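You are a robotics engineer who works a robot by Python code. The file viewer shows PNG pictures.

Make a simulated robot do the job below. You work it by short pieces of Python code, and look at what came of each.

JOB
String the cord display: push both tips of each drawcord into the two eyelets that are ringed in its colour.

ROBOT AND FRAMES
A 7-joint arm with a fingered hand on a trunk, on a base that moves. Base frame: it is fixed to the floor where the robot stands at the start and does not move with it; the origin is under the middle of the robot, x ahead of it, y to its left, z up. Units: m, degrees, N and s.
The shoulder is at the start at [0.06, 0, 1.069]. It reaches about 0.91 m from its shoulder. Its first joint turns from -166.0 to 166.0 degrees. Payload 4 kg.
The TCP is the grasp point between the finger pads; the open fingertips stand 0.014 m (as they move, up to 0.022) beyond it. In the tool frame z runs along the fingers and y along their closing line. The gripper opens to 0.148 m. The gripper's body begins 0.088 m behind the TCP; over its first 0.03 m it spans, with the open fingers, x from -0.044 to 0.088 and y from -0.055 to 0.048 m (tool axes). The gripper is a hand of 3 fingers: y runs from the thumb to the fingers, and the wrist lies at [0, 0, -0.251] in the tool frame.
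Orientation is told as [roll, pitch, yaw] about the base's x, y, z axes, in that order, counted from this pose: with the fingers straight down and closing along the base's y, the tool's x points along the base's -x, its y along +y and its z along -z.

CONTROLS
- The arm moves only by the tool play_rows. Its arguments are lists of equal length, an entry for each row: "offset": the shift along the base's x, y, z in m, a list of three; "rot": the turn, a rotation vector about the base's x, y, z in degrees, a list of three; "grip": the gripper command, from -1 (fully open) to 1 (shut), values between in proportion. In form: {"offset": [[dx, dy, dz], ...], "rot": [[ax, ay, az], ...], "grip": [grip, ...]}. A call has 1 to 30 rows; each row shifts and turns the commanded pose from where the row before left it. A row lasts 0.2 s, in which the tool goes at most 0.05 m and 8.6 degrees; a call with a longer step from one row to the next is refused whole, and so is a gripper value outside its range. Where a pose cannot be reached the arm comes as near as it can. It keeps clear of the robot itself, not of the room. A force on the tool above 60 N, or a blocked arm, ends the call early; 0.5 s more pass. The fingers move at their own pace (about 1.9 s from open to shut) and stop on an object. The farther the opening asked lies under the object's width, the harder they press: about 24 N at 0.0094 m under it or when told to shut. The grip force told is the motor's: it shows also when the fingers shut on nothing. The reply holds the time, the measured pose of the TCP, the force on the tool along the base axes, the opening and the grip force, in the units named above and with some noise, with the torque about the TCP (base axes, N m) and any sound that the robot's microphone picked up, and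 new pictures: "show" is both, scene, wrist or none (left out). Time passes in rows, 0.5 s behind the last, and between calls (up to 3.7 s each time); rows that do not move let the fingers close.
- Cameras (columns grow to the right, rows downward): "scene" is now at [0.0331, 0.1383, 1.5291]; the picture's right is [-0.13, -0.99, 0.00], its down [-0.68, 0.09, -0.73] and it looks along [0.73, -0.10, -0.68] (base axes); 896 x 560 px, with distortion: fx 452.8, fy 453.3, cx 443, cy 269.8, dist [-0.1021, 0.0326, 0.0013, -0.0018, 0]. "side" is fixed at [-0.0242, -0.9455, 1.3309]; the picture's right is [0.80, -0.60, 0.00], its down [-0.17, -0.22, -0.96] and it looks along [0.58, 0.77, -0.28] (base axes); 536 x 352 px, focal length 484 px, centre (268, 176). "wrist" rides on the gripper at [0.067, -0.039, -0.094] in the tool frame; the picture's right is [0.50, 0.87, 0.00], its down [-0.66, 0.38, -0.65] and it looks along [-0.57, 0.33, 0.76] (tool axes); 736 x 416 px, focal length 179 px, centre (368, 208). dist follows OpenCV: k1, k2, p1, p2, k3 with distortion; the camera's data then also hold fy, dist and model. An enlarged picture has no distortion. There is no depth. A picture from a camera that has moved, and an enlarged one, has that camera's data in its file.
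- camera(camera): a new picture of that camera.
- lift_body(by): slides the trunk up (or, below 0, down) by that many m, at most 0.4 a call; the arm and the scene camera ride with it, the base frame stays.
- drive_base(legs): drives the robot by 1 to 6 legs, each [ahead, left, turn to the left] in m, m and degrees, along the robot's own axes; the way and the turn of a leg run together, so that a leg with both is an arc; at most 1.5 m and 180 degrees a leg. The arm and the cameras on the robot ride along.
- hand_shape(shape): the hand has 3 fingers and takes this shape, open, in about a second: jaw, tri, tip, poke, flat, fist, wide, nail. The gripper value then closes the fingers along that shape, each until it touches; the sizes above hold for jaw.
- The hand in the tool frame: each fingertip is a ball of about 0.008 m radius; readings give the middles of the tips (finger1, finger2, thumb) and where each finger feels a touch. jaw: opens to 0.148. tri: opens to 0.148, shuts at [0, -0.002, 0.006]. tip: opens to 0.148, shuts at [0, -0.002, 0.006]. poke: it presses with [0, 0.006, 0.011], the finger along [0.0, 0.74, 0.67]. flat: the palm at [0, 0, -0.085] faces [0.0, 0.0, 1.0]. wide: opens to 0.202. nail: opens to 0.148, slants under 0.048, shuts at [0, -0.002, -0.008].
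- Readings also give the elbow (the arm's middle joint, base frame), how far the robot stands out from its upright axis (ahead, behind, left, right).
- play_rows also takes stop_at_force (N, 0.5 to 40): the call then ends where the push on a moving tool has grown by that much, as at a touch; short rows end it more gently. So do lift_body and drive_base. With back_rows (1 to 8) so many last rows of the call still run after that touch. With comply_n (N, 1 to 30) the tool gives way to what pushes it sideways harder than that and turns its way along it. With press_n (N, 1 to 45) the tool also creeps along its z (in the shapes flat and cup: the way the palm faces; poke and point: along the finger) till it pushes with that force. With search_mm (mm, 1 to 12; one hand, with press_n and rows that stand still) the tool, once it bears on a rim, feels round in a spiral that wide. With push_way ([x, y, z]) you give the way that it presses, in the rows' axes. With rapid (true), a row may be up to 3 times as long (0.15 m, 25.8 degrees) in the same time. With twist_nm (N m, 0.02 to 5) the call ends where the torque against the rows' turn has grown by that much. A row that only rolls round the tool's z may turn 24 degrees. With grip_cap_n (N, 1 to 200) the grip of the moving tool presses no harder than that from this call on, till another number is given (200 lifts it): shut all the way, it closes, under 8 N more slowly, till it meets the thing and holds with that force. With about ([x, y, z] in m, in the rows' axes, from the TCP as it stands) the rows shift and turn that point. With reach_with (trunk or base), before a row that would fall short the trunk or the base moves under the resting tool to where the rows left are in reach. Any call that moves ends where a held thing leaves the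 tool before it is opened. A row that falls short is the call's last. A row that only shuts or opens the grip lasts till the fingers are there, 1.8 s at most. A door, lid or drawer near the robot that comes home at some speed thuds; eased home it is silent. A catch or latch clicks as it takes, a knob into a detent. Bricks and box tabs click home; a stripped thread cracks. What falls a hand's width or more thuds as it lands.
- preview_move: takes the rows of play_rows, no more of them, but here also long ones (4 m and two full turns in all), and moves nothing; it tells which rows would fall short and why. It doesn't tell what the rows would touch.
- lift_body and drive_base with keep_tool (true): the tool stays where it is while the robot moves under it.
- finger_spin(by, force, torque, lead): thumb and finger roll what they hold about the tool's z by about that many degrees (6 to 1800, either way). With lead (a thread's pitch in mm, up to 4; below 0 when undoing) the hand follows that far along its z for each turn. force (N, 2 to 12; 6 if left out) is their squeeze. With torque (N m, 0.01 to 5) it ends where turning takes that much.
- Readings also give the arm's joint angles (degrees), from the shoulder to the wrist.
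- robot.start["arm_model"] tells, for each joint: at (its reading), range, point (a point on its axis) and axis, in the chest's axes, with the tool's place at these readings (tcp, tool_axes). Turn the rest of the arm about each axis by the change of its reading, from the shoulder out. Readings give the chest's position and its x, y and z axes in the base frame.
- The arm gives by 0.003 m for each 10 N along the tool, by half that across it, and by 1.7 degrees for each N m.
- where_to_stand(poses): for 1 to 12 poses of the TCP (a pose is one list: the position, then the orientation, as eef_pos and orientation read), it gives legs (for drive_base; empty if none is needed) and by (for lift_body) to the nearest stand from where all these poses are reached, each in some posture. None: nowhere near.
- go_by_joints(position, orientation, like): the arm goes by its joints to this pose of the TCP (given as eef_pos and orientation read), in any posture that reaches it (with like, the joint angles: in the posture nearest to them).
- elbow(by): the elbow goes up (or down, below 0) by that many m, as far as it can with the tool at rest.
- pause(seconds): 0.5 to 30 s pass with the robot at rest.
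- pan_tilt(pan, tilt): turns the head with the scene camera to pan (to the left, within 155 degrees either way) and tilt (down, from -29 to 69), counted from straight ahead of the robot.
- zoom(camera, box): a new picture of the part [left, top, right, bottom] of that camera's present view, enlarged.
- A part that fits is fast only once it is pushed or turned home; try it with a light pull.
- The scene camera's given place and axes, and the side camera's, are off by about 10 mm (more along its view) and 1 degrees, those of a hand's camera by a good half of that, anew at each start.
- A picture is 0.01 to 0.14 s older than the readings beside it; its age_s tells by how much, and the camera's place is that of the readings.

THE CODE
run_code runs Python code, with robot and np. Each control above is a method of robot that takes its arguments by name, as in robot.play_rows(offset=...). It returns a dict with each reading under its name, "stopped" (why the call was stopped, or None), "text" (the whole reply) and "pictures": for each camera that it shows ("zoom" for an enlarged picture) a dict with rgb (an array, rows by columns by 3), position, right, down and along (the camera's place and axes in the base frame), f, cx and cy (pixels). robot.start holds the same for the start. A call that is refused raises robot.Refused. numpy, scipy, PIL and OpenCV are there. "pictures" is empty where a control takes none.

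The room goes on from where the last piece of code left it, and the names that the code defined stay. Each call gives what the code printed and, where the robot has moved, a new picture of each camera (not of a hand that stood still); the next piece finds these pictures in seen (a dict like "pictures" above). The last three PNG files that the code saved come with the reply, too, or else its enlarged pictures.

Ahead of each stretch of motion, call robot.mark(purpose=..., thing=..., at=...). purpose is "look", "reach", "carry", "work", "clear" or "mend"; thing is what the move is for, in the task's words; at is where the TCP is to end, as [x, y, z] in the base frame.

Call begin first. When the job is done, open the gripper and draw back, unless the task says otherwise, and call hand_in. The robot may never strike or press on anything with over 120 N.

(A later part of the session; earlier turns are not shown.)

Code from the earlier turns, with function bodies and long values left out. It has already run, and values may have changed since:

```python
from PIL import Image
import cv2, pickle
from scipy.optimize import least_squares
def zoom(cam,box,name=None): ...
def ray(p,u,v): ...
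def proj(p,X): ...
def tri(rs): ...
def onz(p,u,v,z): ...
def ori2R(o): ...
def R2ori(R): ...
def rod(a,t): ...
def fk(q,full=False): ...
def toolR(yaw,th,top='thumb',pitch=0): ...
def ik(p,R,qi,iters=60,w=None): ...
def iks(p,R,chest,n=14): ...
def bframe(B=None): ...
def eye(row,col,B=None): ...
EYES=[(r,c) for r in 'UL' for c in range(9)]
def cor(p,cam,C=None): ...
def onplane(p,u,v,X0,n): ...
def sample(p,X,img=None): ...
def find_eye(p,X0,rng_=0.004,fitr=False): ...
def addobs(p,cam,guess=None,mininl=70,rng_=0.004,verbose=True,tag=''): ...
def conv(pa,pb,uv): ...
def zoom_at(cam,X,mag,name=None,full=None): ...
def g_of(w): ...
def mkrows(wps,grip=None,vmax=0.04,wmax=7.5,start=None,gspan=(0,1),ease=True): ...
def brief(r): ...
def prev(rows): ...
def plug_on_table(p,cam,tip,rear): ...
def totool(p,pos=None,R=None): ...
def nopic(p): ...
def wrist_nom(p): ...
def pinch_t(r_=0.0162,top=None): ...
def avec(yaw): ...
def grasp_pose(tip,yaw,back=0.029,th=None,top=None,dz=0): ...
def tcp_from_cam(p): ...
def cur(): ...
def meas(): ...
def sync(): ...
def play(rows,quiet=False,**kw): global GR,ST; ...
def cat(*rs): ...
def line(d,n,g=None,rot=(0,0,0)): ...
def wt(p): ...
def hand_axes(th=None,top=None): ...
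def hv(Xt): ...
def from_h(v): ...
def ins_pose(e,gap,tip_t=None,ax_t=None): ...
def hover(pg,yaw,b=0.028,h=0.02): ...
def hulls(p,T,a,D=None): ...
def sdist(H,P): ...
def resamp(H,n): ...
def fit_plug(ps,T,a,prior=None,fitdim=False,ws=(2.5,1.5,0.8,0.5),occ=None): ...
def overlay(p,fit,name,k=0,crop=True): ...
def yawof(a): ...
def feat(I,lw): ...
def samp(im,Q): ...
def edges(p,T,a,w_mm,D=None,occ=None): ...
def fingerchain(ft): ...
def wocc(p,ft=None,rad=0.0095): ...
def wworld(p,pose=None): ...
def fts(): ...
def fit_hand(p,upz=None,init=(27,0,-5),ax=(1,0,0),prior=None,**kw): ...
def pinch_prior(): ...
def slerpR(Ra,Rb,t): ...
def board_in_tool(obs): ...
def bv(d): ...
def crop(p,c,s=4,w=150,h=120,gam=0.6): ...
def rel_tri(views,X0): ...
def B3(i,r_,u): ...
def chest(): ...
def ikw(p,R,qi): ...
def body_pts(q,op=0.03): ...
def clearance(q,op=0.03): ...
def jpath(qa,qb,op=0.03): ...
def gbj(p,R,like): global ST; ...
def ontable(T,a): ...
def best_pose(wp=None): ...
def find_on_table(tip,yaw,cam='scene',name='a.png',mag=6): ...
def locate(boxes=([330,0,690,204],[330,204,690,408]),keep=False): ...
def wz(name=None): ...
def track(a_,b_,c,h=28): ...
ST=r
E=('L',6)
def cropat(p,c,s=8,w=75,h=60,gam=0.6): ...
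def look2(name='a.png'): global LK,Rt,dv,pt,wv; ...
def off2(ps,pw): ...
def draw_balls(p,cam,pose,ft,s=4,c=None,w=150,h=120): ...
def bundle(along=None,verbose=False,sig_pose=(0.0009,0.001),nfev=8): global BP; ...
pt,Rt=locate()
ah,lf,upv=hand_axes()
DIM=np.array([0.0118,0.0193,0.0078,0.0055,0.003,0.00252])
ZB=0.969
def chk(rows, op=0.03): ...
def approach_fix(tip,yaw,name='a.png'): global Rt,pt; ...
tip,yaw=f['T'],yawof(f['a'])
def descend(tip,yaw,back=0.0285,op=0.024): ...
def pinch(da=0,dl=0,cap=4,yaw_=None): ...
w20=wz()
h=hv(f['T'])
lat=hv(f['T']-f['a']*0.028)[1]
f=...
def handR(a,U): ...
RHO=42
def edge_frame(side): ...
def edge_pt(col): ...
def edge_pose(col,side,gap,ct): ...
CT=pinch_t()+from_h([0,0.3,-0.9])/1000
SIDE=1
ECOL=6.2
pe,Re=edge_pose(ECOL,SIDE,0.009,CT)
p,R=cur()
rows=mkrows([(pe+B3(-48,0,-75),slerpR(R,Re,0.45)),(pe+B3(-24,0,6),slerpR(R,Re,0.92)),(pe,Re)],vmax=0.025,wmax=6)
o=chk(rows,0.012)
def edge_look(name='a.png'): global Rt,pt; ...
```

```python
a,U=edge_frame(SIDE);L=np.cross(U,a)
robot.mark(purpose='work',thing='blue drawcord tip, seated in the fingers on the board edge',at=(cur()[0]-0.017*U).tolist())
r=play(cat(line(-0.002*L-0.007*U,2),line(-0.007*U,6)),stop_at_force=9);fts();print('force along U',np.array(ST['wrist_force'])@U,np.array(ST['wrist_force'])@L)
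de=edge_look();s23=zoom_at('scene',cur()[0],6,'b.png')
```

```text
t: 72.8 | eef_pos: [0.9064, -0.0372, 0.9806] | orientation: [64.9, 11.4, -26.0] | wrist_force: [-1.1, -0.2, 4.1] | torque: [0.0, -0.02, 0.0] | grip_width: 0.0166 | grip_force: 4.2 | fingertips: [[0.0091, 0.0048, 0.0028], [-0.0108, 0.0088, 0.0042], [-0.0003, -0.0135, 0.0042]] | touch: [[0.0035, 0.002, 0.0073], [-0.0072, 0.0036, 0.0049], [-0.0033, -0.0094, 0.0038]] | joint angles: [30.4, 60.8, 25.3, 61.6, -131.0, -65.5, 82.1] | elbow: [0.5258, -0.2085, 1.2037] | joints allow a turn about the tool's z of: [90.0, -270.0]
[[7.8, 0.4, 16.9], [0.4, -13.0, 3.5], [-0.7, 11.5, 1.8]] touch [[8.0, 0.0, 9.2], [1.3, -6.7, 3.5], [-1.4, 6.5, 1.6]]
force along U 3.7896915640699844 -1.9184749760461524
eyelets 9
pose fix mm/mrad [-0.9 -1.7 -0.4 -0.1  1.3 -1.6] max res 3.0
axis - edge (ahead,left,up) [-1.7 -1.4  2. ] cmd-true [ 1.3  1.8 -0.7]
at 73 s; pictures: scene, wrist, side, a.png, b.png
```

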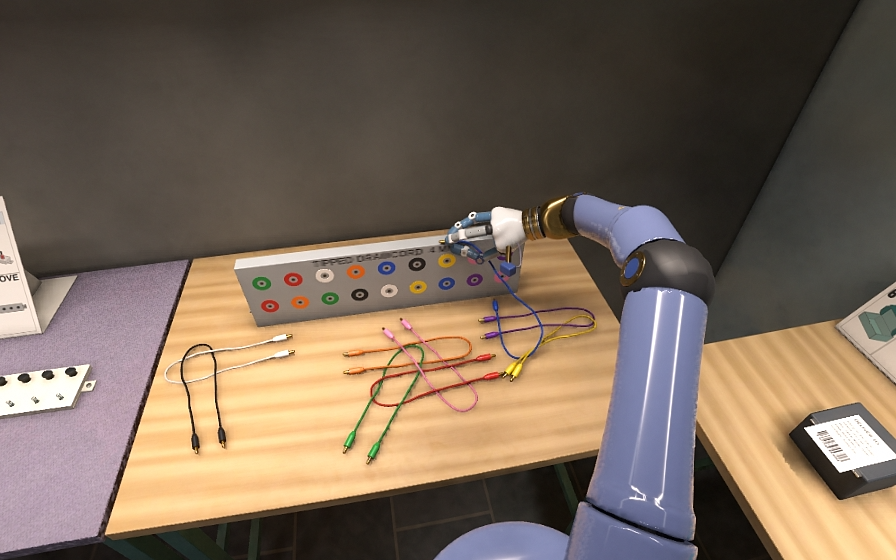

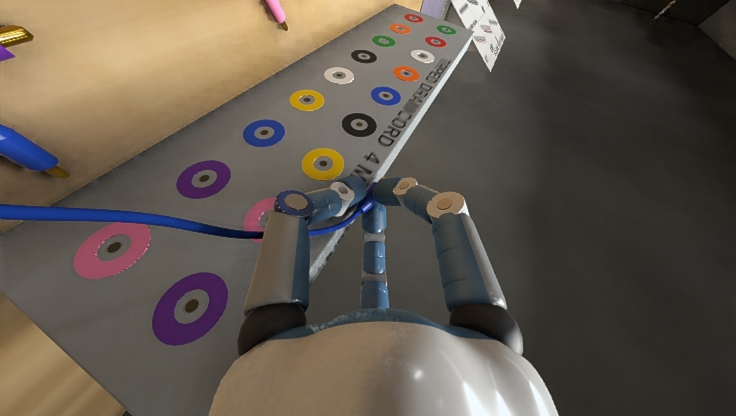

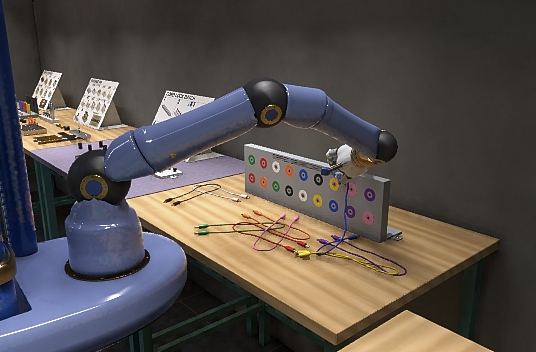

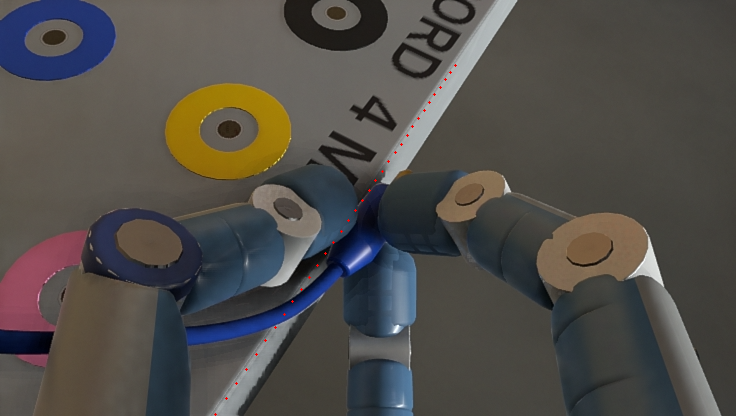

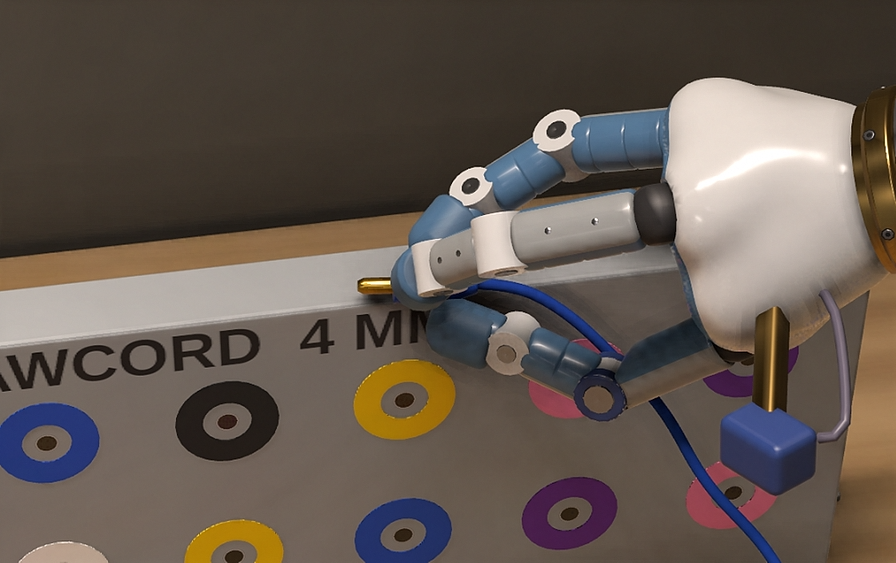

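```python
r=play(line(0.0014*L-0.005*U,5),stop_at_force=9);fts();print('force along U,L',np.array(ST['wrist_force'])@U,np.array(ST['wrist_force'])@L)
de=edge_look();s23=zoom_at('scene',cur()[0],6,'b.png')
```

```text
t: 74.0 | eef_pos: [0.9072, -0.0363, 0.9765] | orientation: [65.0, 11.4, -25.9] | wrist_force: [-3.3, -0.6, 4.6] | torque: [0.03, 0.03, 0.03] | grip_width: 0.0171 | grip_force: 4.6 | fingertips: [[0.0102, 0.0078, 0.0042], [-0.0115, 0.0065, 0.0034], [-0.0001, -0.0135, 0.0035]] | touch: [[0.0051, 0.0052, 0.0061], [-0.0054, 0.0037, 0.005], [-0.0045, -0.0113, 0.0088]] | joint angles: [30.0, 61.6, 25.2, 60.5, -131.1, -65.7, 82.2] | elbow: [0.5275, -0.2122, 1.2002] | joints allow a turn about the tool's z of: [90.0, -260.0]
[[10.3, -1.7, 18.2], [-1.2, -11.4, 2.5], [-1.2, 11.6, 2.3]] touch [[8.7, -2.0, 12.4], [2.3, -5.9, 4.8], [1.7, 7.5, -2.9]]
force along U,L 5.646859536034018 -0.6031192591752496
eyelets 9
pose fix mm/mrad [-1.3 -1.3  0.  -0.3 -0.7 -1.1] max res 3.0
axis - edge (ahead,left,up) [-1.8 -0.7 -2. ] cmd-true [ 1.4  1.9 -1.8]
at 74 s; pictures: scene, wrist, side, a.png, b.png
```

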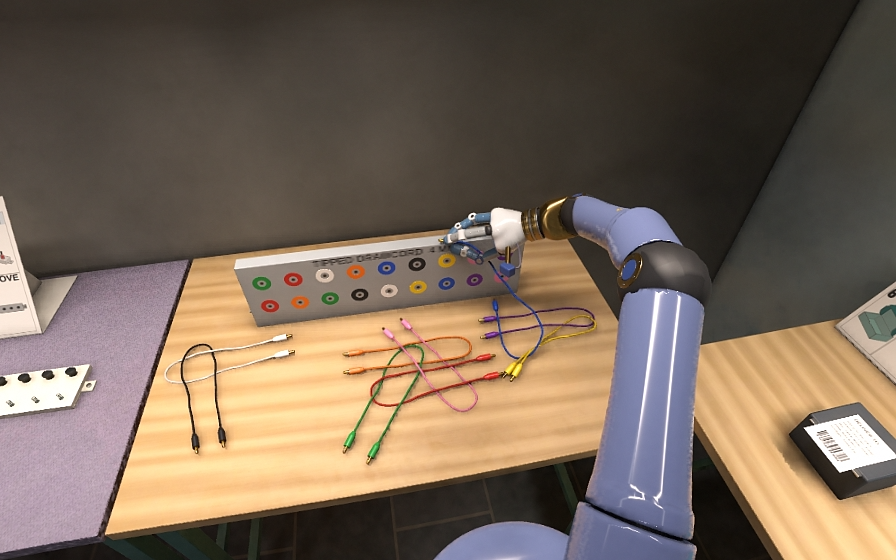

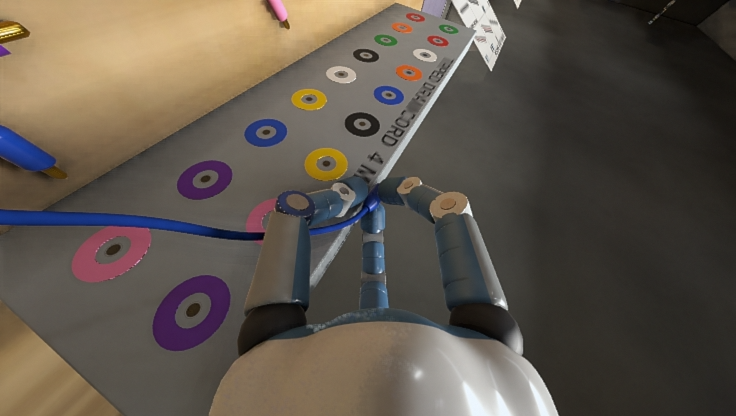

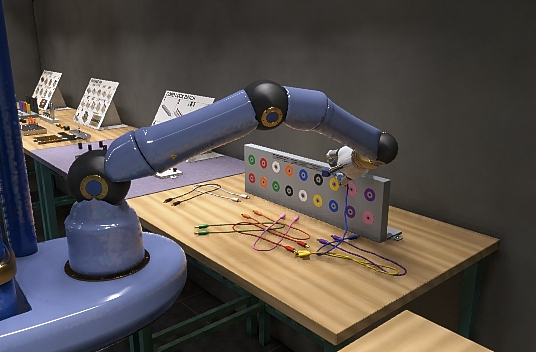

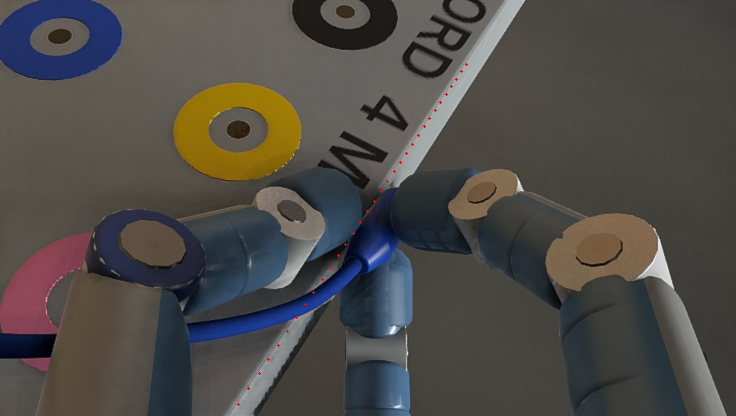

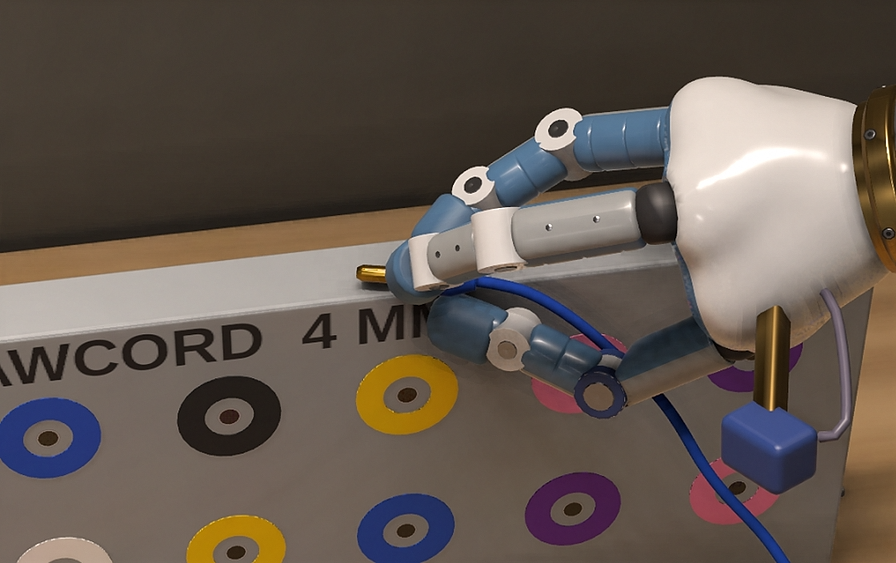

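```python
robot.mark(purpose='carry',thing='blue drawcord tip',at=(eye('L',6)-0.02*bframe()[0]).tolist())
r=play(line(0.016*U,3));fts();wa=wz()
r=play(cat(line(0.004*U,1,g_of(0.004)),line(0.004*U,4,1.0)),grip_cap_n=200);fts()
w24=wz();Image.fromarray(np.hstack([wa['rgb'][:,100:600],w24['rgb'][:,100:600]])).save('a.png')
s24=zoom_at('scene',cur()[0],6,'b.png');d24=zoom_at('side',cur()[0],6,'c.png')
```

```text
t: 75.0 | eef_pos: [0.898, -0.0371, 0.986] | orientation: [64.9, 11.4, -26.1] | wrist_force: [0.1, -0.4, 0.2] | torque: [0.01, -0.01, 0.02] | grip_width: 0.015 | grip_force: 2.9 | fingertips: [[0.0115, 0.0054, 0.003], [-0.0102, 0.0059, 0.0048], [0.0004, -0.0145, 0.005]] | touch: [[0.0047, 0.0029, 0.0068], [-0.0049, 0.0016, 0.0048], [-0.0004, -0.008, 0.0036]] | joint angles: [31.1, 58.8, 25.4, 64.5, -130.3, -65.0, 81.3] | elbow: [0.5214, -0.2122, 1.2147] | joints allow a turn about the tool's z of: [90.0, -270.0]
[[9.3, 1.1, 18.8], [0.4, -10.2, 2.4], [0.0, 12.8, 1.4]] touch [[8.4, -0.2, 10.7], [1.8, -3.8, 4.4], [0.3, 6.7, 4.3]]
t: 76.4 | eef_pos: [0.891, -0.0366, 0.9921] | orientation: [64.9, 11.5, -26.1] | wrist_force: [-1.2, -0.1, -0.6] | torque: [0.01, -0.01, 0.0] | grip_width: 0.0146 | grip_force: 17.0 | fingertips: [[0.0091, 0.0041, 0.0042], [-0.0094, 0.0054, 0.0035], [-0.0005, -0.0131, 0.0037]] | touch: [[0.0048, 0.0022, 0.005], [-0.0051, 0.0024, 0.0042], [-0.0005, -0.0071, 0.0032]] | joint angles: [32.5, 57.4, 27.0, 66.8, -131.1, -64.3, 81.4] | elbow: [0.5138, -0.2154, 1.219] | joints allow a turn about the tool's z of: [90.0, -270.0]
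[[8.8, 1.0, 15.8], [-0.4, -9.4, 3.5], [-1.1, 11.1, 2.1]] touch [[6.8, 0.5, 11.5], [1.4, -4.6, 4.9], [0.1, 5.9, 4.9]]
at 76 s; pictures: scene, wrist, side, a.png, b.png, c.png
```

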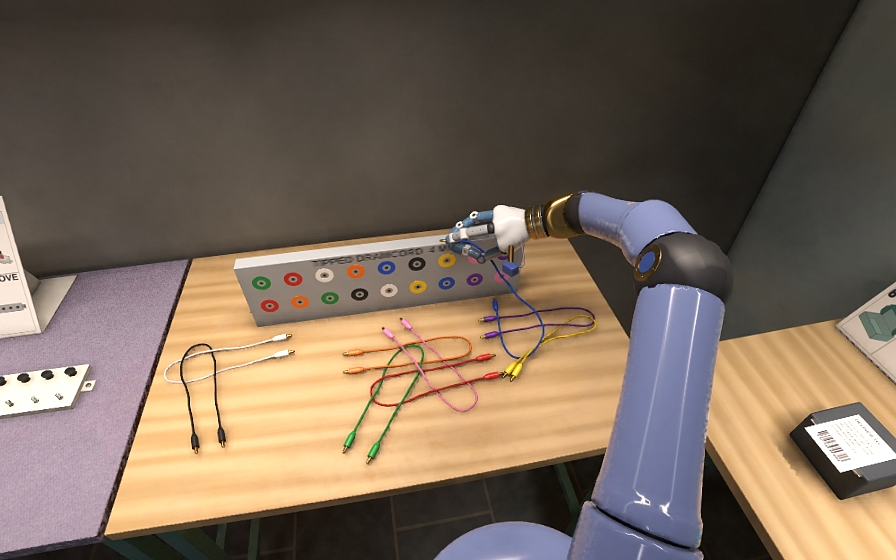

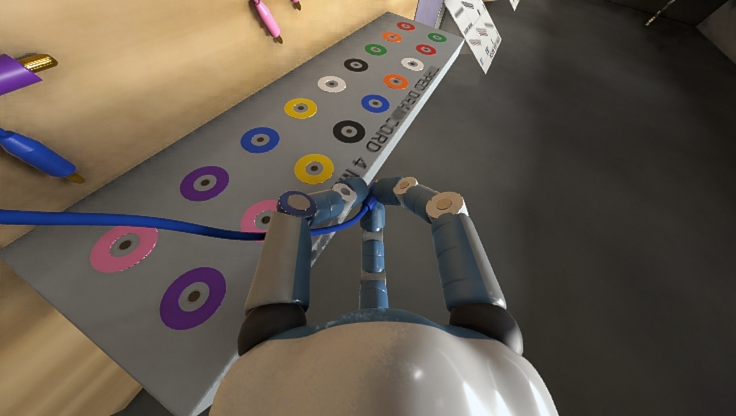

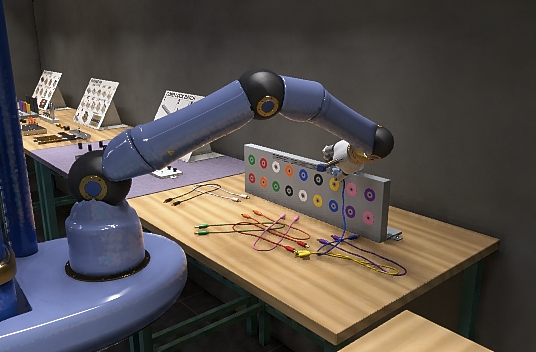

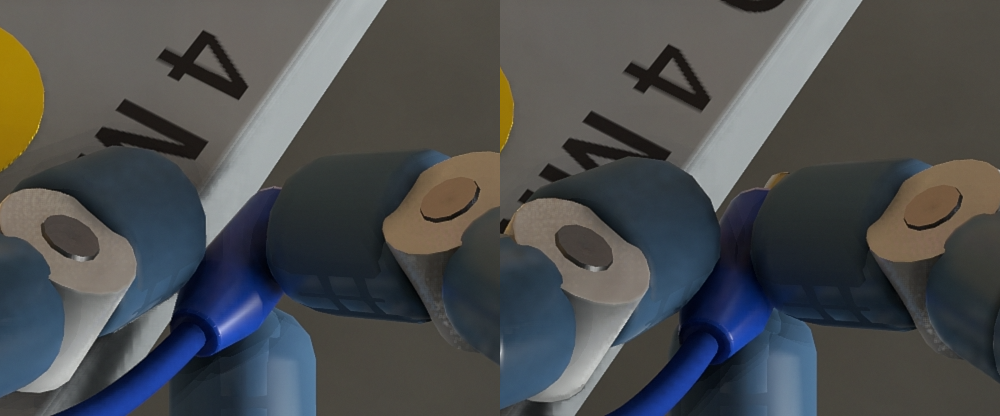

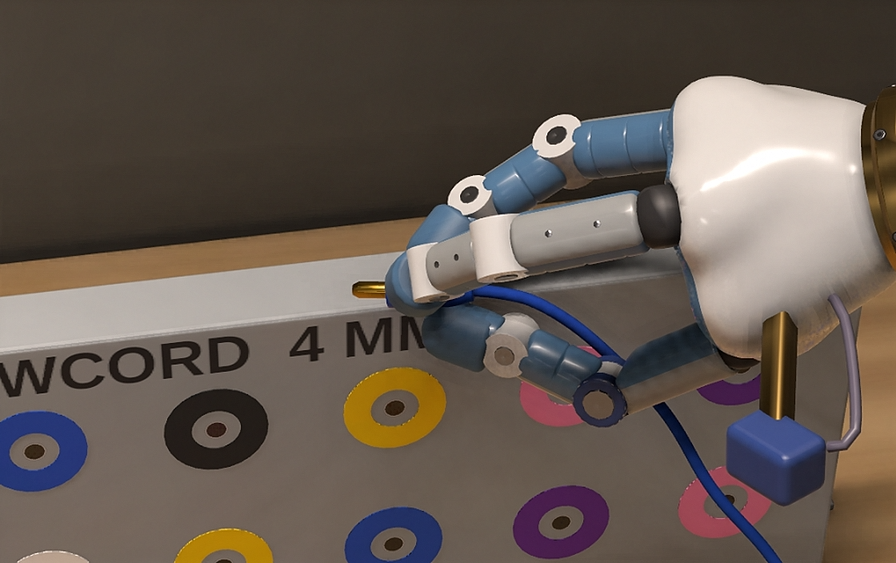

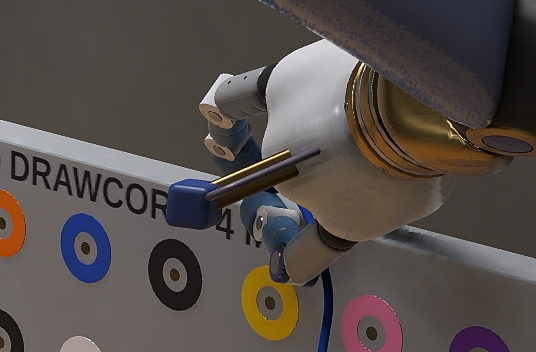

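```python
def local_cam(p,cam):
    # shift the camera so that the eyelets in this very picture fit
    q=cor(p,cam);offs=[]
    for e in EYES:
        X=eye(*e);u=proj(q,X)[0];h,w=p['rgb'].shape[:2]
        if 20<u[0]<w-20 and 20<u[1]<h-20:
            d=find_eye(q,X,0.003)
            if d and d['inl']>90:offs.append(d['X']-X)
    if offs:q['position']=q['position']-np.median(offs,0)
    return q
def chuck_centre():
    t=np.array([x for x in ST['touch'] if isinstance(x,(list,tuple))]);ft=np.array(ST['fingertips'])
    return (t.mean(0)+ft.mean(0))/2 if len(t)==3 else ft.mean(0)
def chuck_prior():
    m=chuck_centre()
    def pr(T,a):
        c=T+a*((m-T)@a);return list((c-m)/0.0007)
    return pr
def show_fit(f,qs,name):
    Image.fromarray(np.hstack([overlay(q,f,None,k) for k,q in enumerate(qs)])).save(name)
pt,Rt=locate()
qw=wt(w24);qw['occ']=wocc(w24,rad=0.0085);qs=totool(local_cam(s24,'scene'),pt,Rt)
def occ_all(q,rad=0.0095):
    X=np.vstack(fingerchain(ST['fingertips']));uv=proj(q,X);rp=rad*q['f']/((X-q['position'])@q['along'])
    return lambda P:(np.linalg.norm(P[:,None]-uv[None],axis=2)<rp[None]).any(1)
qs['occ']=occ_all(qs)
X,e=tri([ray(qw,287+100-100,168),ray(qs,353,289)]);m=chuck_centre();print(m)
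o,d=ray(qs,353,289)
for L_ in(0.024,0.026,0.028):
    b=(o-m)@d;t=-b+np.sqrt(max(0,b*b-((o-m)@(o-m)-L_**2)));X=o+d*t;print(L_,hv(X),X,proj(qw,X),proj(qw,m-(X-m)/L_*(0.039-L_)))
a0=from_h([1,0,-0.35]);a0/=np.linalg.norm(a0)
f=fit_plug([qw,qs],m+0.026*a0,a0,prior=chuck_prior(),ws=(3,2,1.2,0.7,0.5));print(hv(f['T']),f['T'],f['a'],(f['T']-m)@f['a'],f['n'],f['inl']);show_fit(f,[qw,qs],'a.png')
```

```text
eyelets 9
pose fix mm/mrad [-0.6 -0.9 -1.3  1.9  0.6 -2.4] max res 2.9
[-0.0003 -0.001   0.004 ]
0.024 [30.1 -4.1  4. ] [0.0084 0.0096 0.0285] [[427.3185 169.8124]] [[266.9808 373.2871]]
0.026 [30.1 -4.1  4. ] [0.0084 0.0096 0.0285] [[427.3185 169.8124]] [[281.7609 354.5305]]
0.028 [30.1 -4.1  4. ] [0.0084 0.0096 0.0285] [[427.3185 169.8124]] [[294.0462 338.9401]]
[28.8 -1.6  1.6] [0.0073 0.006  0.0288] [0.2844 0.2535 0.9246] 0.026898844450383947 36 26
at 76 s; pictures: a.png
```

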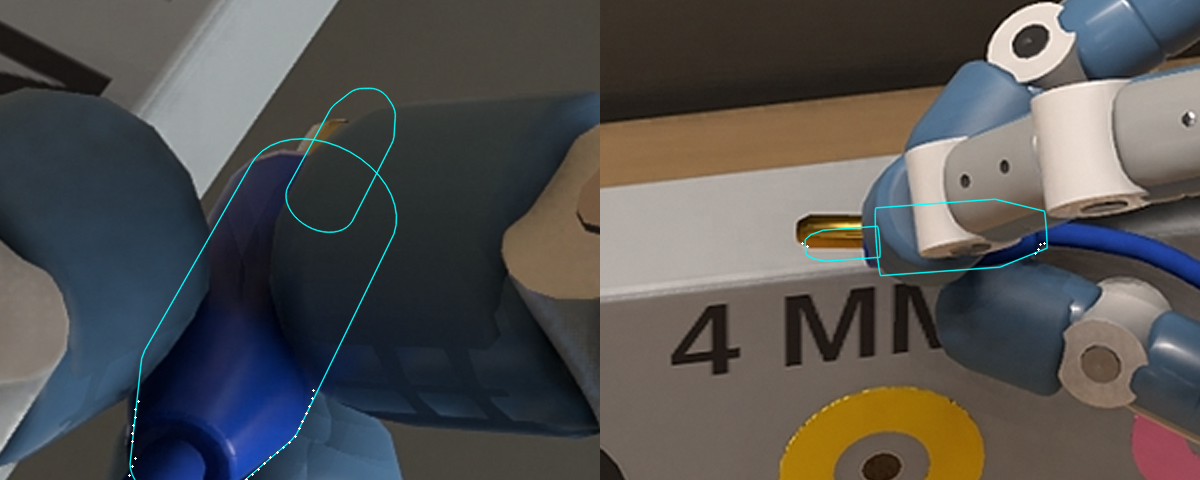

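```python
def solve_axis(tips=(),rears=(),rims=(),init=None,m=None,sm=0.0007):
    m=chuck_centre() if m is None else m;LT=DIM[:3].sum()
    def un(x):
        a=np.array([x[3],x[4],1.]);a/=np.linalg.norm(a);return x[:3]/1000,a
    def res(x):
        T,a=un(x);c=T+a*((m-T)@a);o=list((c-m)/sm)+[(x[3]-0.2)/0.5,(x[4]-0.15)/0.5,((T-m)@a-0.027)/0.004]
        for q,uv in tips:o+=list((proj(q,T)[0]-uv)/q['f']*np.linalg.norm(T-q['position'])/(0.0003 if np.linalg.norm(q['position'])<0.3 else 0.0006))
        for q,uv in rears:o+=list((proj(q,T-a*LT)[0]-uv)/q['f']*np.linalg.norm(T-q['position'])/0.0004)
        for q,uv in rims:o+=[sdist(hulls(q,T,a)[0],np.array([uv],float))[0][0]/q['f']*0.145/0.0003]
        return np.array(o)
    s=least_squares(res,np.r_[7,6,29,0.25,0.2] if init is None else init);T,a=un(s.x);sd=np.sqrt(np.diag(np.linalg.inv(s.jac.T@s.jac)))
    print('tip',hv(T),'out %.1f'%((T-m)@a*1000),'axis',a,'off z %.1f'%np.degrees(np.arccos(a[2])),'yaw %.1f pitch %.1f'%(np.degrees(np.arcsin(a@lf)),np.degrees(np.arcsin(a@upv))),'sd',sd.round(2),'res',np.abs(s.fun).max().round(1));return dict(T=T,a=a,D=DIM,E=[([],)]*3)
f=solve_axis(tips=[(qs,(353,289))],rears=[(qw,(307,343))],rims=[(qw,(265,186)),(qw,(232,204))]);show_fit(f,[qw,qs],'a.png')
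```

```text
tip [ 25.5  -1.5 -24.2] out 38.3 axis [-0.1558 -0.0968  0.983 ] off z 10.6 yaw 0.3 pitch -44.6 sd [1.03 0.45 0.65 0.02 0.02] res 11.5
at 76 s; pictures: a.png
```

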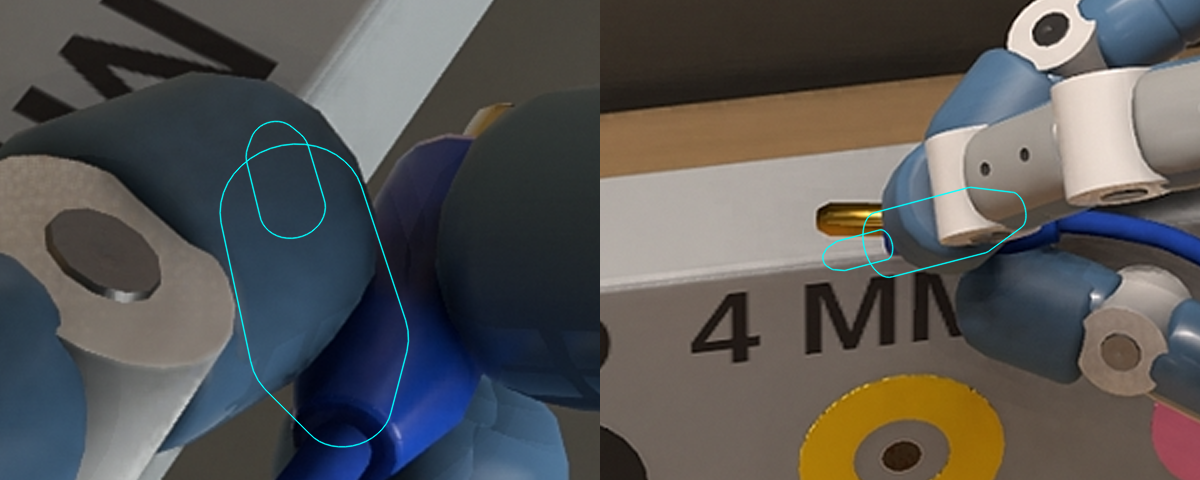

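```python
f=solve_axis(tips=[(qs,(353,289))],rears=[(qw,(307,343))],rims=[(qw,(362,187)),(qw,(333,203))]);show_fit(f,[qw,qs],'a.png')
```

```text
tip [28.9 -4.2 -2. ] out 28.3 axis [0.1614 0.2726 0.9485] off z 18.5 yaw -8.9 pitch -17.5 sd [0.83 0.39 0.6  0.03 0.02] res 1.4
at 76 s; pictures: a.png
```

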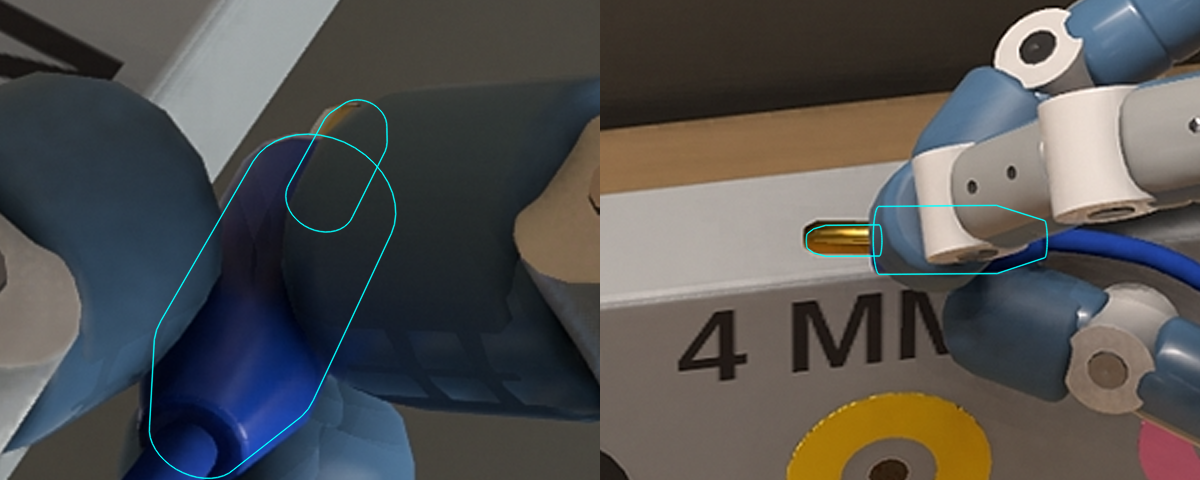

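```python
TIP_T,AX_T=f['T'],f['a']
def ins_pose(e,gap,tip_t=None,ax_t=None):
    tip_t=TIP_T if tip_t is None else tip_t;ax_t=AX_T if ax_t is None else ax_t
    n,r_,u=bframe();U_=upv-ax_t*(ax_t@upv);U_/=np.linalg.norm(U_)
    R=np.stack([n,np.cross(u,n),u],1)@np.stack([ax_t,np.cross(U_,ax_t),U_],0)
    return eye(*e)-gap*n-R@tip_t,R
pi_,Ri=ins_pose(E,0.008);p,R=cur()
rows=mkrows([(p+B3(-35,0,-12),slerpR(R,Ri,0.3)),(pi_+B3(-14,0,18),slerpR(R,Ri,0.85)),(pi_,Ri)],vmax=0.025,wmax=7);o=chk(rows,0.012);print(o[:,0].round(3))
if o[:,0].min()>0.008:
    r=play(rows);fts()
def look2(name='a.png'):
    global pt,Rt,wv,dv,LK,qd
    pt,Rt=locate();wv=zoom('wrist',[320,150,443,220]);dv=zoom_at('side',eye(*E),6);qd=local_cam(dv,'side');qw=wworld(wv,(pt,Rt))
    T=pt+Rt@TIP_T;a=Rt@AX_T;ims=[];LK=[]
    for q,p_,s,w,h in((qd,dv,8,75,60),(qw,wv,2,300,240)):
        hh=proj(q,eye(*E))[0];c=proj(q,T-a*0.012)[0];im,o=cropat(p_,c,s,w,h);raw=im.copy()
        for H in hulls(q,T,a):cv2.polylines(im,[(((H-o[:2])*s-0.5)*16).astype(np.int32)],True,(0,255,255),1,cv2.LINE_AA,4)
        cc=(hh-o[:2])*s;cv2.drawMarker(im,(int(cc[0]),int(cc[1])),(255,0,0),cv2.MARKER_CROSS,14,1);ims.append(np.vstack([im,raw]));LK.append((q,o))
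    Image.fromarray(np.hstack(ims)).save(name);print('hole - tip',bv(eye(*E)-T),'axis',bv(a)/1000,'cmd-true',bv(cur()[0]-pt))
look2()
```

```text
rows 13 clear board 0.019 table 0.038 ik True q end [ 37.  65.  42. 116. -13. -55.  21.]
[0.019 0.024 0.028 0.029 0.028 0.03  0.032 0.033 0.034 0.035 0.034 0.025 0.02 ]
t: 79.5 | eef_pos: [0.8719, -0.026, 0.8614] | orientation: [60.9, 53.6, -102.2] | wrist_force: [-0.8, -0.5, -0.2] | torque: [-0.04, 0.02, 0.0] | grip_width: 0.0136 | grip_force: 16.9 | fingertips: [[0.0091, 0.0041, 0.0042], [-0.0088, 0.0059, 0.0049], [-0.0001, -0.012, 0.0051]] | touch: [[0.0058, 0.0021, 0.0053], [-0.0052, 0.003, 0.0042], [-0.0001, -0.0069, 0.0034]] | joint angles: [36.0, 63.7, 40.0, 116.2, -13.4, -54.5, 23.0] | elbow: [0.5196, -0.2344, 1.1915] | joints allow a turn about the tool's z of: [230.0, -330.0]
[[8.8, 1.0, 15.8], [1.2, -9.5, 3.3], [0.5, 10.3, 2.1]] touch [[7.5, 1.1, 12.0], [1.5, -5.2, 5.1], [0.6, 5.9, 5.1]]
eyelets 6
pose fix mm/mrad [0.7 0.2 1.3 2.2 0.5 2. ] max res 1.3
hole - tip [8.1 1.2 0.5] axis [ 1.     -0.0075 -0.0019] cmd-true [0.1 0.9 0.5]
at 81 s; pictures: scene, wrist, side, a.png
```

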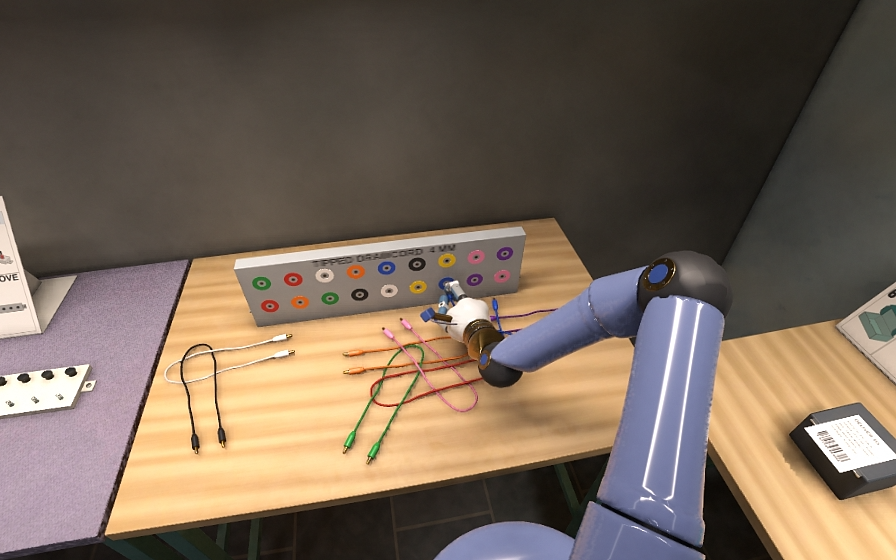

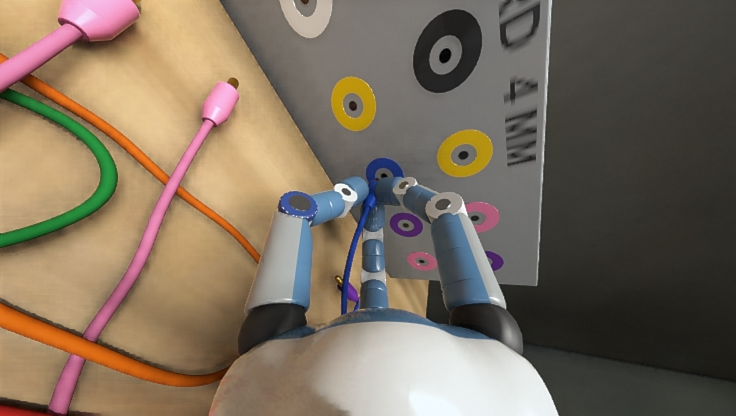

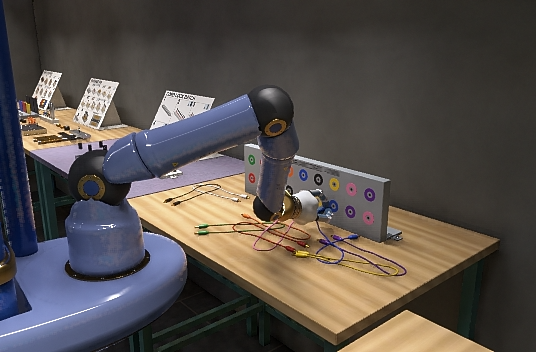

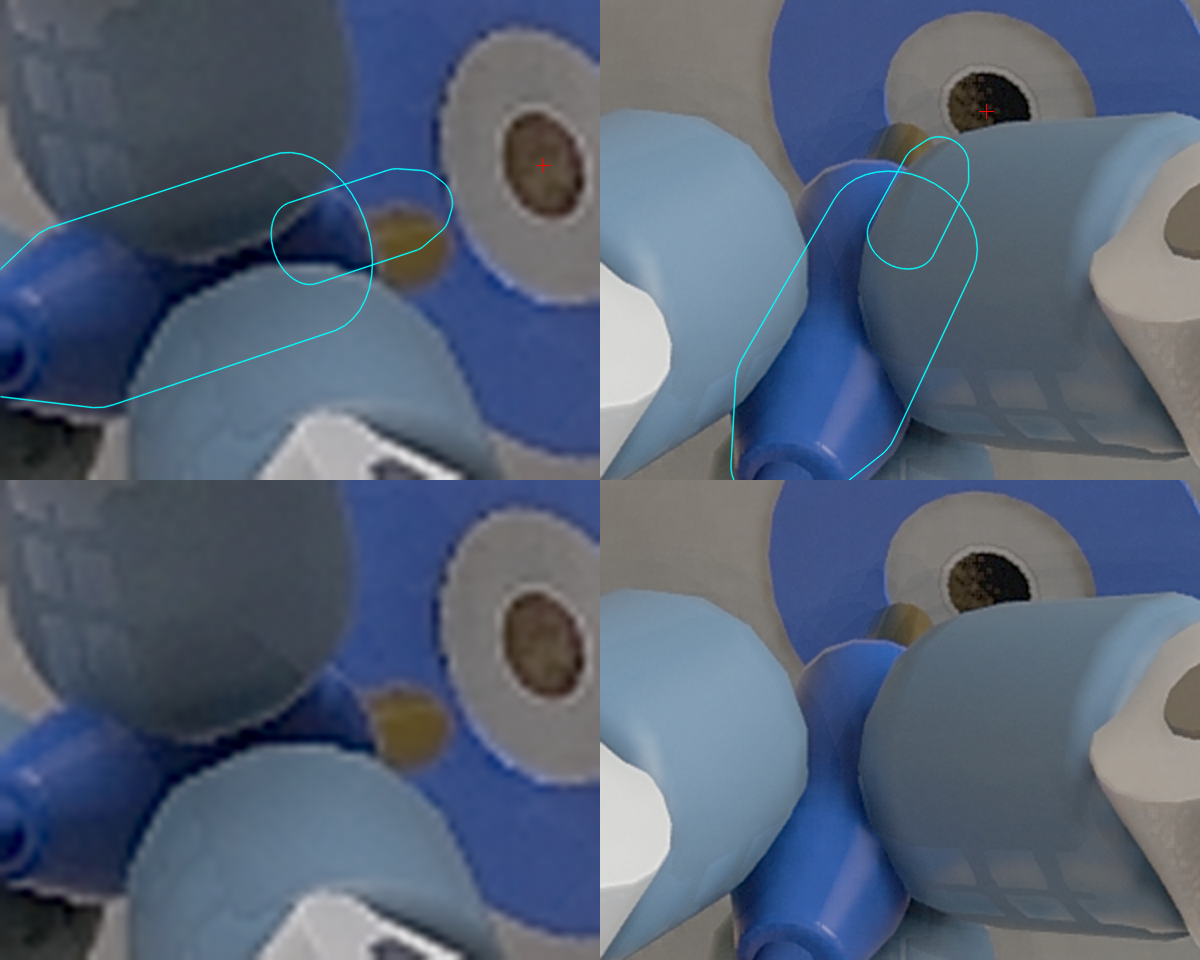

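```python
def px(k,u,v): q,o=LK[k];return totool(q,pt,Rt),np.array([u-600*k,v%480])/o[2]+o[:2]
print((proj(LK[0][0],eye(*E))[0]-LK[0][1][:2])*8, qd['position']-cor(dv,'side')['position'])
f=solve_axis(tips=[px(0,433,243),px(1,908,143)],rears=[px(0,0,350),px(1,795,480-1)],rims=[px(1,860,160),px(1,812,183)])
TIP_T,AX_T=f['T'],f['a'];look2()
```

```text
[543.184  165.6628] [ 0.     -0.0002 -0.0003]
tip [28.7 -2.7 -4.9] out 28.3 axis [0.1214 0.1866 0.9749] off z 12.9 yaw -5.8 pitch -22.4 sd [0.31 0.26 0.33 0.01 0.01] res 2.2
eyelets 6
pose fix mm/mrad [0.8 0.2 1.3 0.1 0.1 1.1] max res 0.5
hole - tip [7.4 2.6 3.7] axis [ 0.9946 -0.0577 -0.0857] cmd-true [-0.1  0.8  0.8]
at 81 s; pictures: a.png
```

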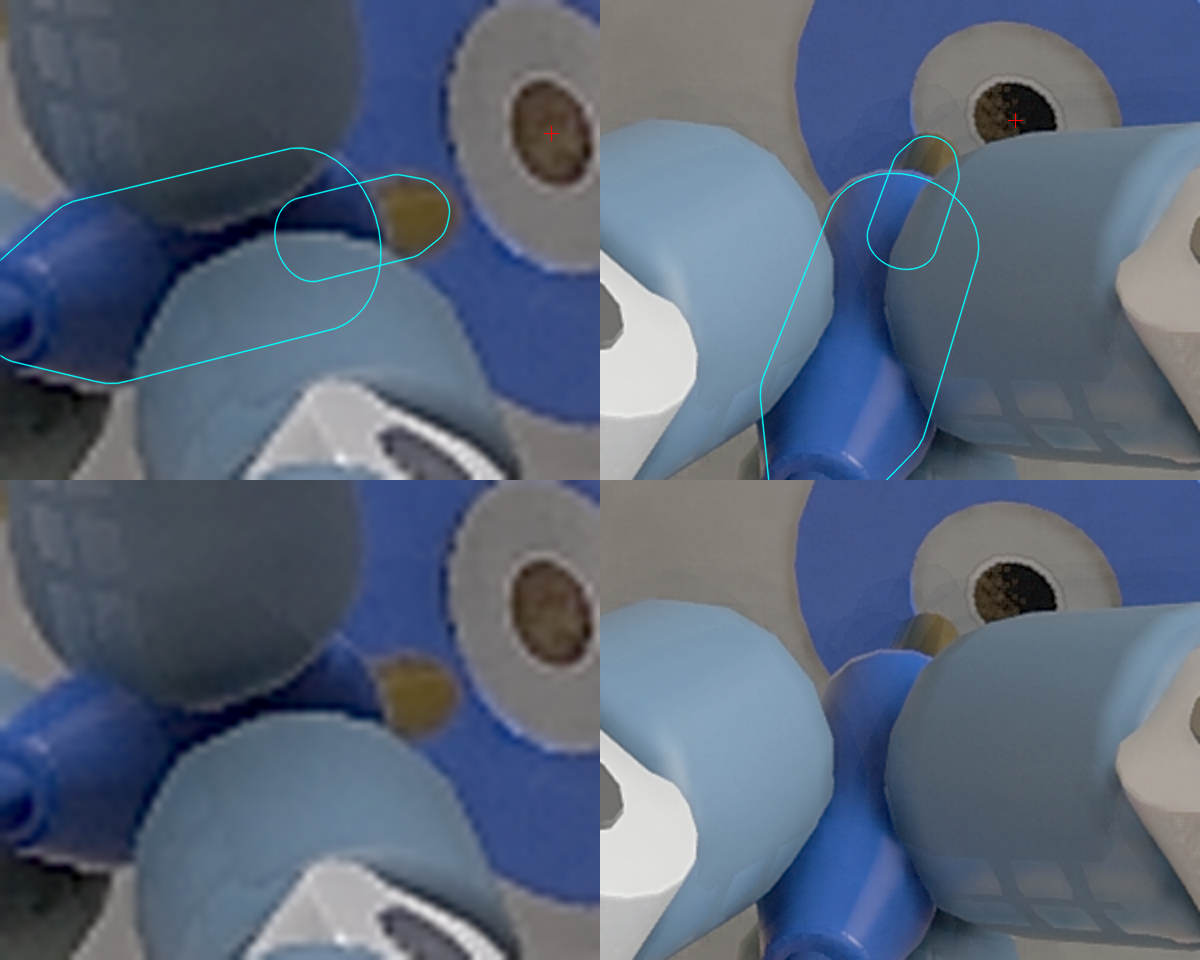

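```python
def align(gap,n_=None,extra=(0,0,0)):
    p2,R2=ins_pose(E,gap);p,R=cur();p2=p2+B3(*extra)
    return mkrows([(p+(p2-pt),R2@Rt.T@R)],vmax=0.008,wmax=3)
robot.mark(purpose='work',thing='blue drawcord tip into the lower blue eyelet',at=ins_pose(E,-0.012)[0].tolist())
r=play(align(0.003));fts();look2()
```

```text
t: 82.0 | eef_pos: [0.8755, -0.0275, 0.8618] | orientation: [69.1, 55.6, -98.7] | wrist_force: [0.4, 0.3, 0.4] | torque: [0.01, -0.02, 0.03] | grip_width: 0.0131 | grip_force: 16.3 | fingertips: [[0.0082, 0.0061, 0.0042], [-0.0086, 0.0048, 0.0036], [-0.0001, -0.012, 0.0051]] | touch: [[0.0044, 0.0014, 0.0052], [-0.0048, 0.0022, 0.0034], [-0.0001, -0.0086, 0.004]] | joint angles: [34.7, 67.5, 39.8, 115.4, -14.2, -63.0, 22.5] | elbow: [0.5283, -0.2303, 1.1718] | joints allow a turn about the tool's z of: [220.0, -320.0]
[[8.9, -1.2, 16.0], [-0.1, -8.5, 3.8], [0.5, 10.3, 2.1]] touch [[6.6, 1.0, 10.8], [0.8, -4.3, 5.5], [0.6, 7.4, 4.1]]
eyelets 6
pose fix mm/mrad [ 0.9 -0.   0.3  0.1  0.4  0.6] max res 0.6
hole - tip [ 3.5 -0.2 -0.3] axis [ 1.     -0.002   0.0026] cmd-true [0.4 0.6 0.6]
at 82 s; pictures: scene, wrist, side, a.png
```

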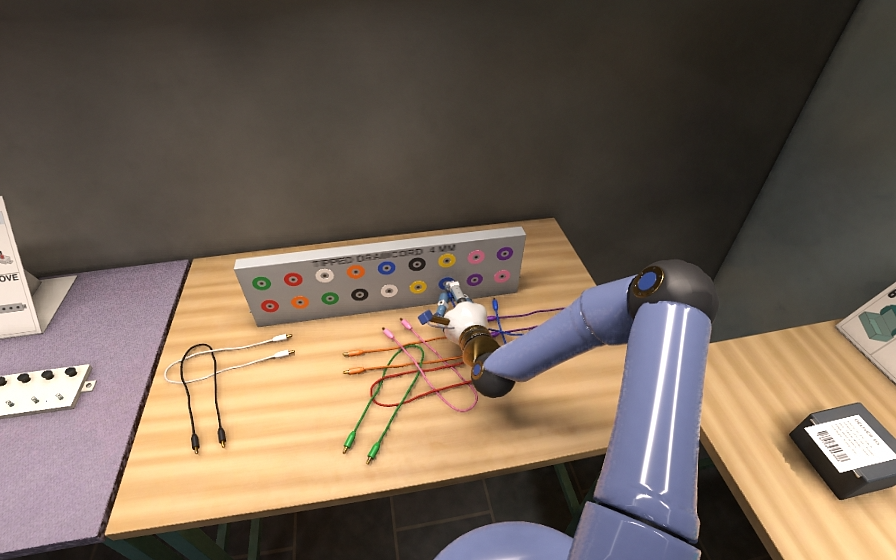

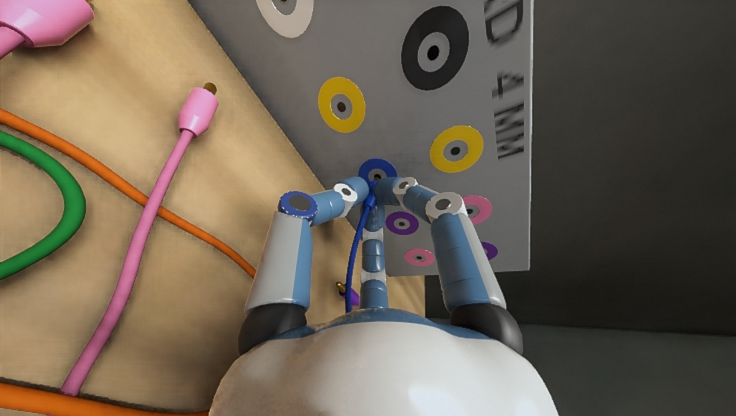

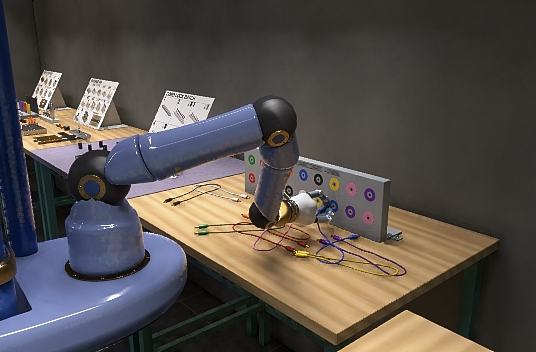

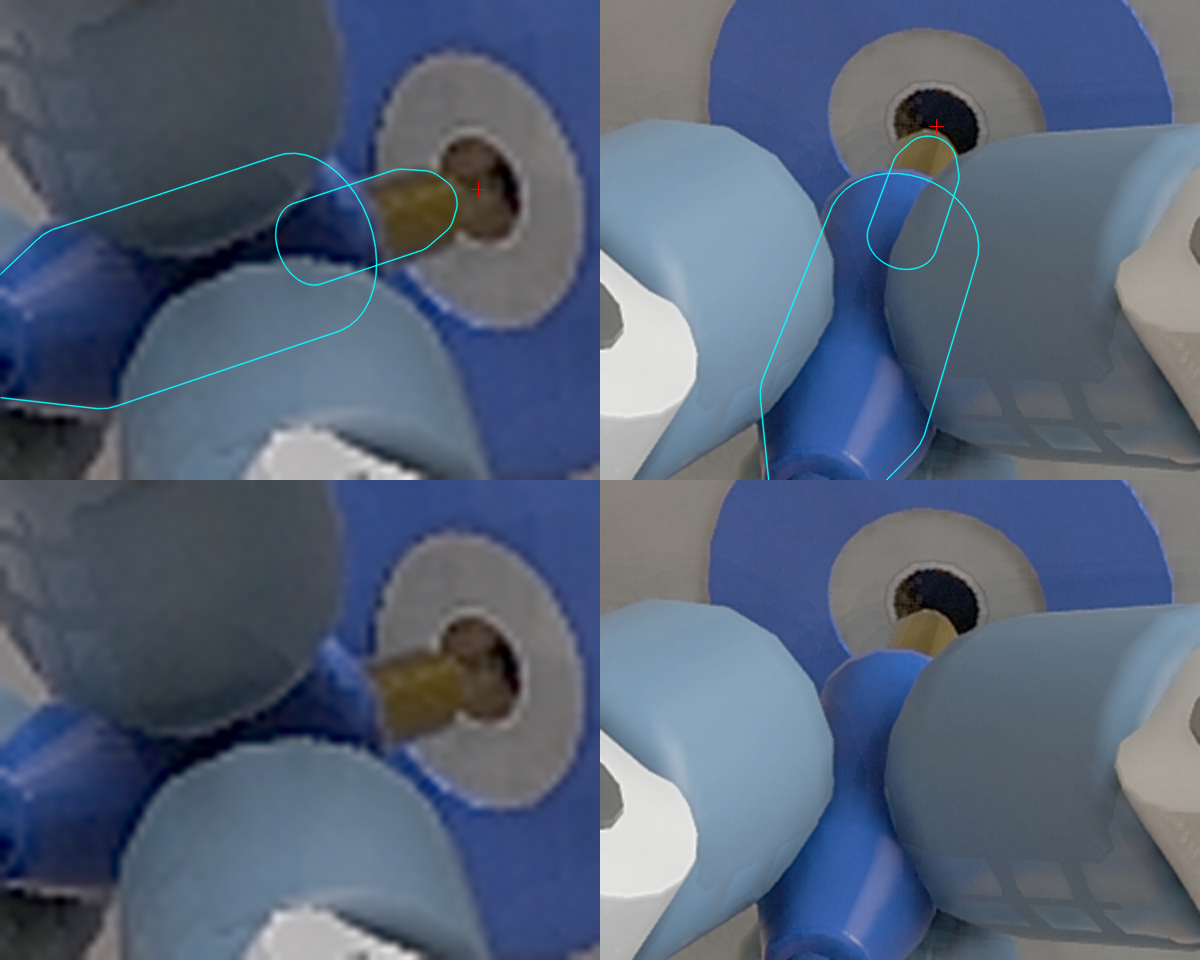

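```python
def fb(): 
    F=np.array(ST.get('mean force',ST['wrist_force']));n,rv,u=bframe();return np.round([F@n,F@rv,F@u],1)
r=play(line(B3(6.5,0,0),5),stop_at_force=8);fts();print('force in,right,up',fb());look2()
```

```text
t: 83.3 | eef_pos: [0.8798, -0.0272, 0.8619] | orientation: [69.0, 55.6, -98.7] | wrist_force: [-1.1, -0.3, 0.4] | torque: [0.02, -0.01, 0.02] | grip_width: 0.0131 | grip_force: 17.3 | fingertips: [[0.0091, 0.0049, 0.0045], [-0.0086, 0.0048, 0.0036], [-0.0001, -0.012, 0.0051]] | touch: [[0.0056, 0.0025, 0.0045], [-0.0051, 0.0018, 0.0031], [-0.0001, -0.0084, 0.0046]] | joint angles: [34.4, 67.7, 39.8, 114.2, -14.1, -62.1, 22.6] | elbow: [0.5293, -0.2279, 1.1699] | joints allow a turn about the tool's z of: [220.0, -320.0]
[[9.2, 0.3, 16.0], [-0.1, -8.5, 3.8], [0.5, 10.3, 2.1]] touch [[6.9, 0.6, 12.5], [0.3, -4.1, 5.3], [1.1, 7.2, 3.8]]
force in,right,up [-1.1  0.2  0.4]
eyelets 5
pose fix mm/mrad [-0.   0.1  0.2  0.7  0.4 -0.1] max res 0.6
hole - tip [-1.9 -0.4 -0.1] axis [ 1.     -0.0031  0.0023] cmd-true [1.5 0.3 0.8]
at 83 s; pictures: scene, wrist, side, a.png
```

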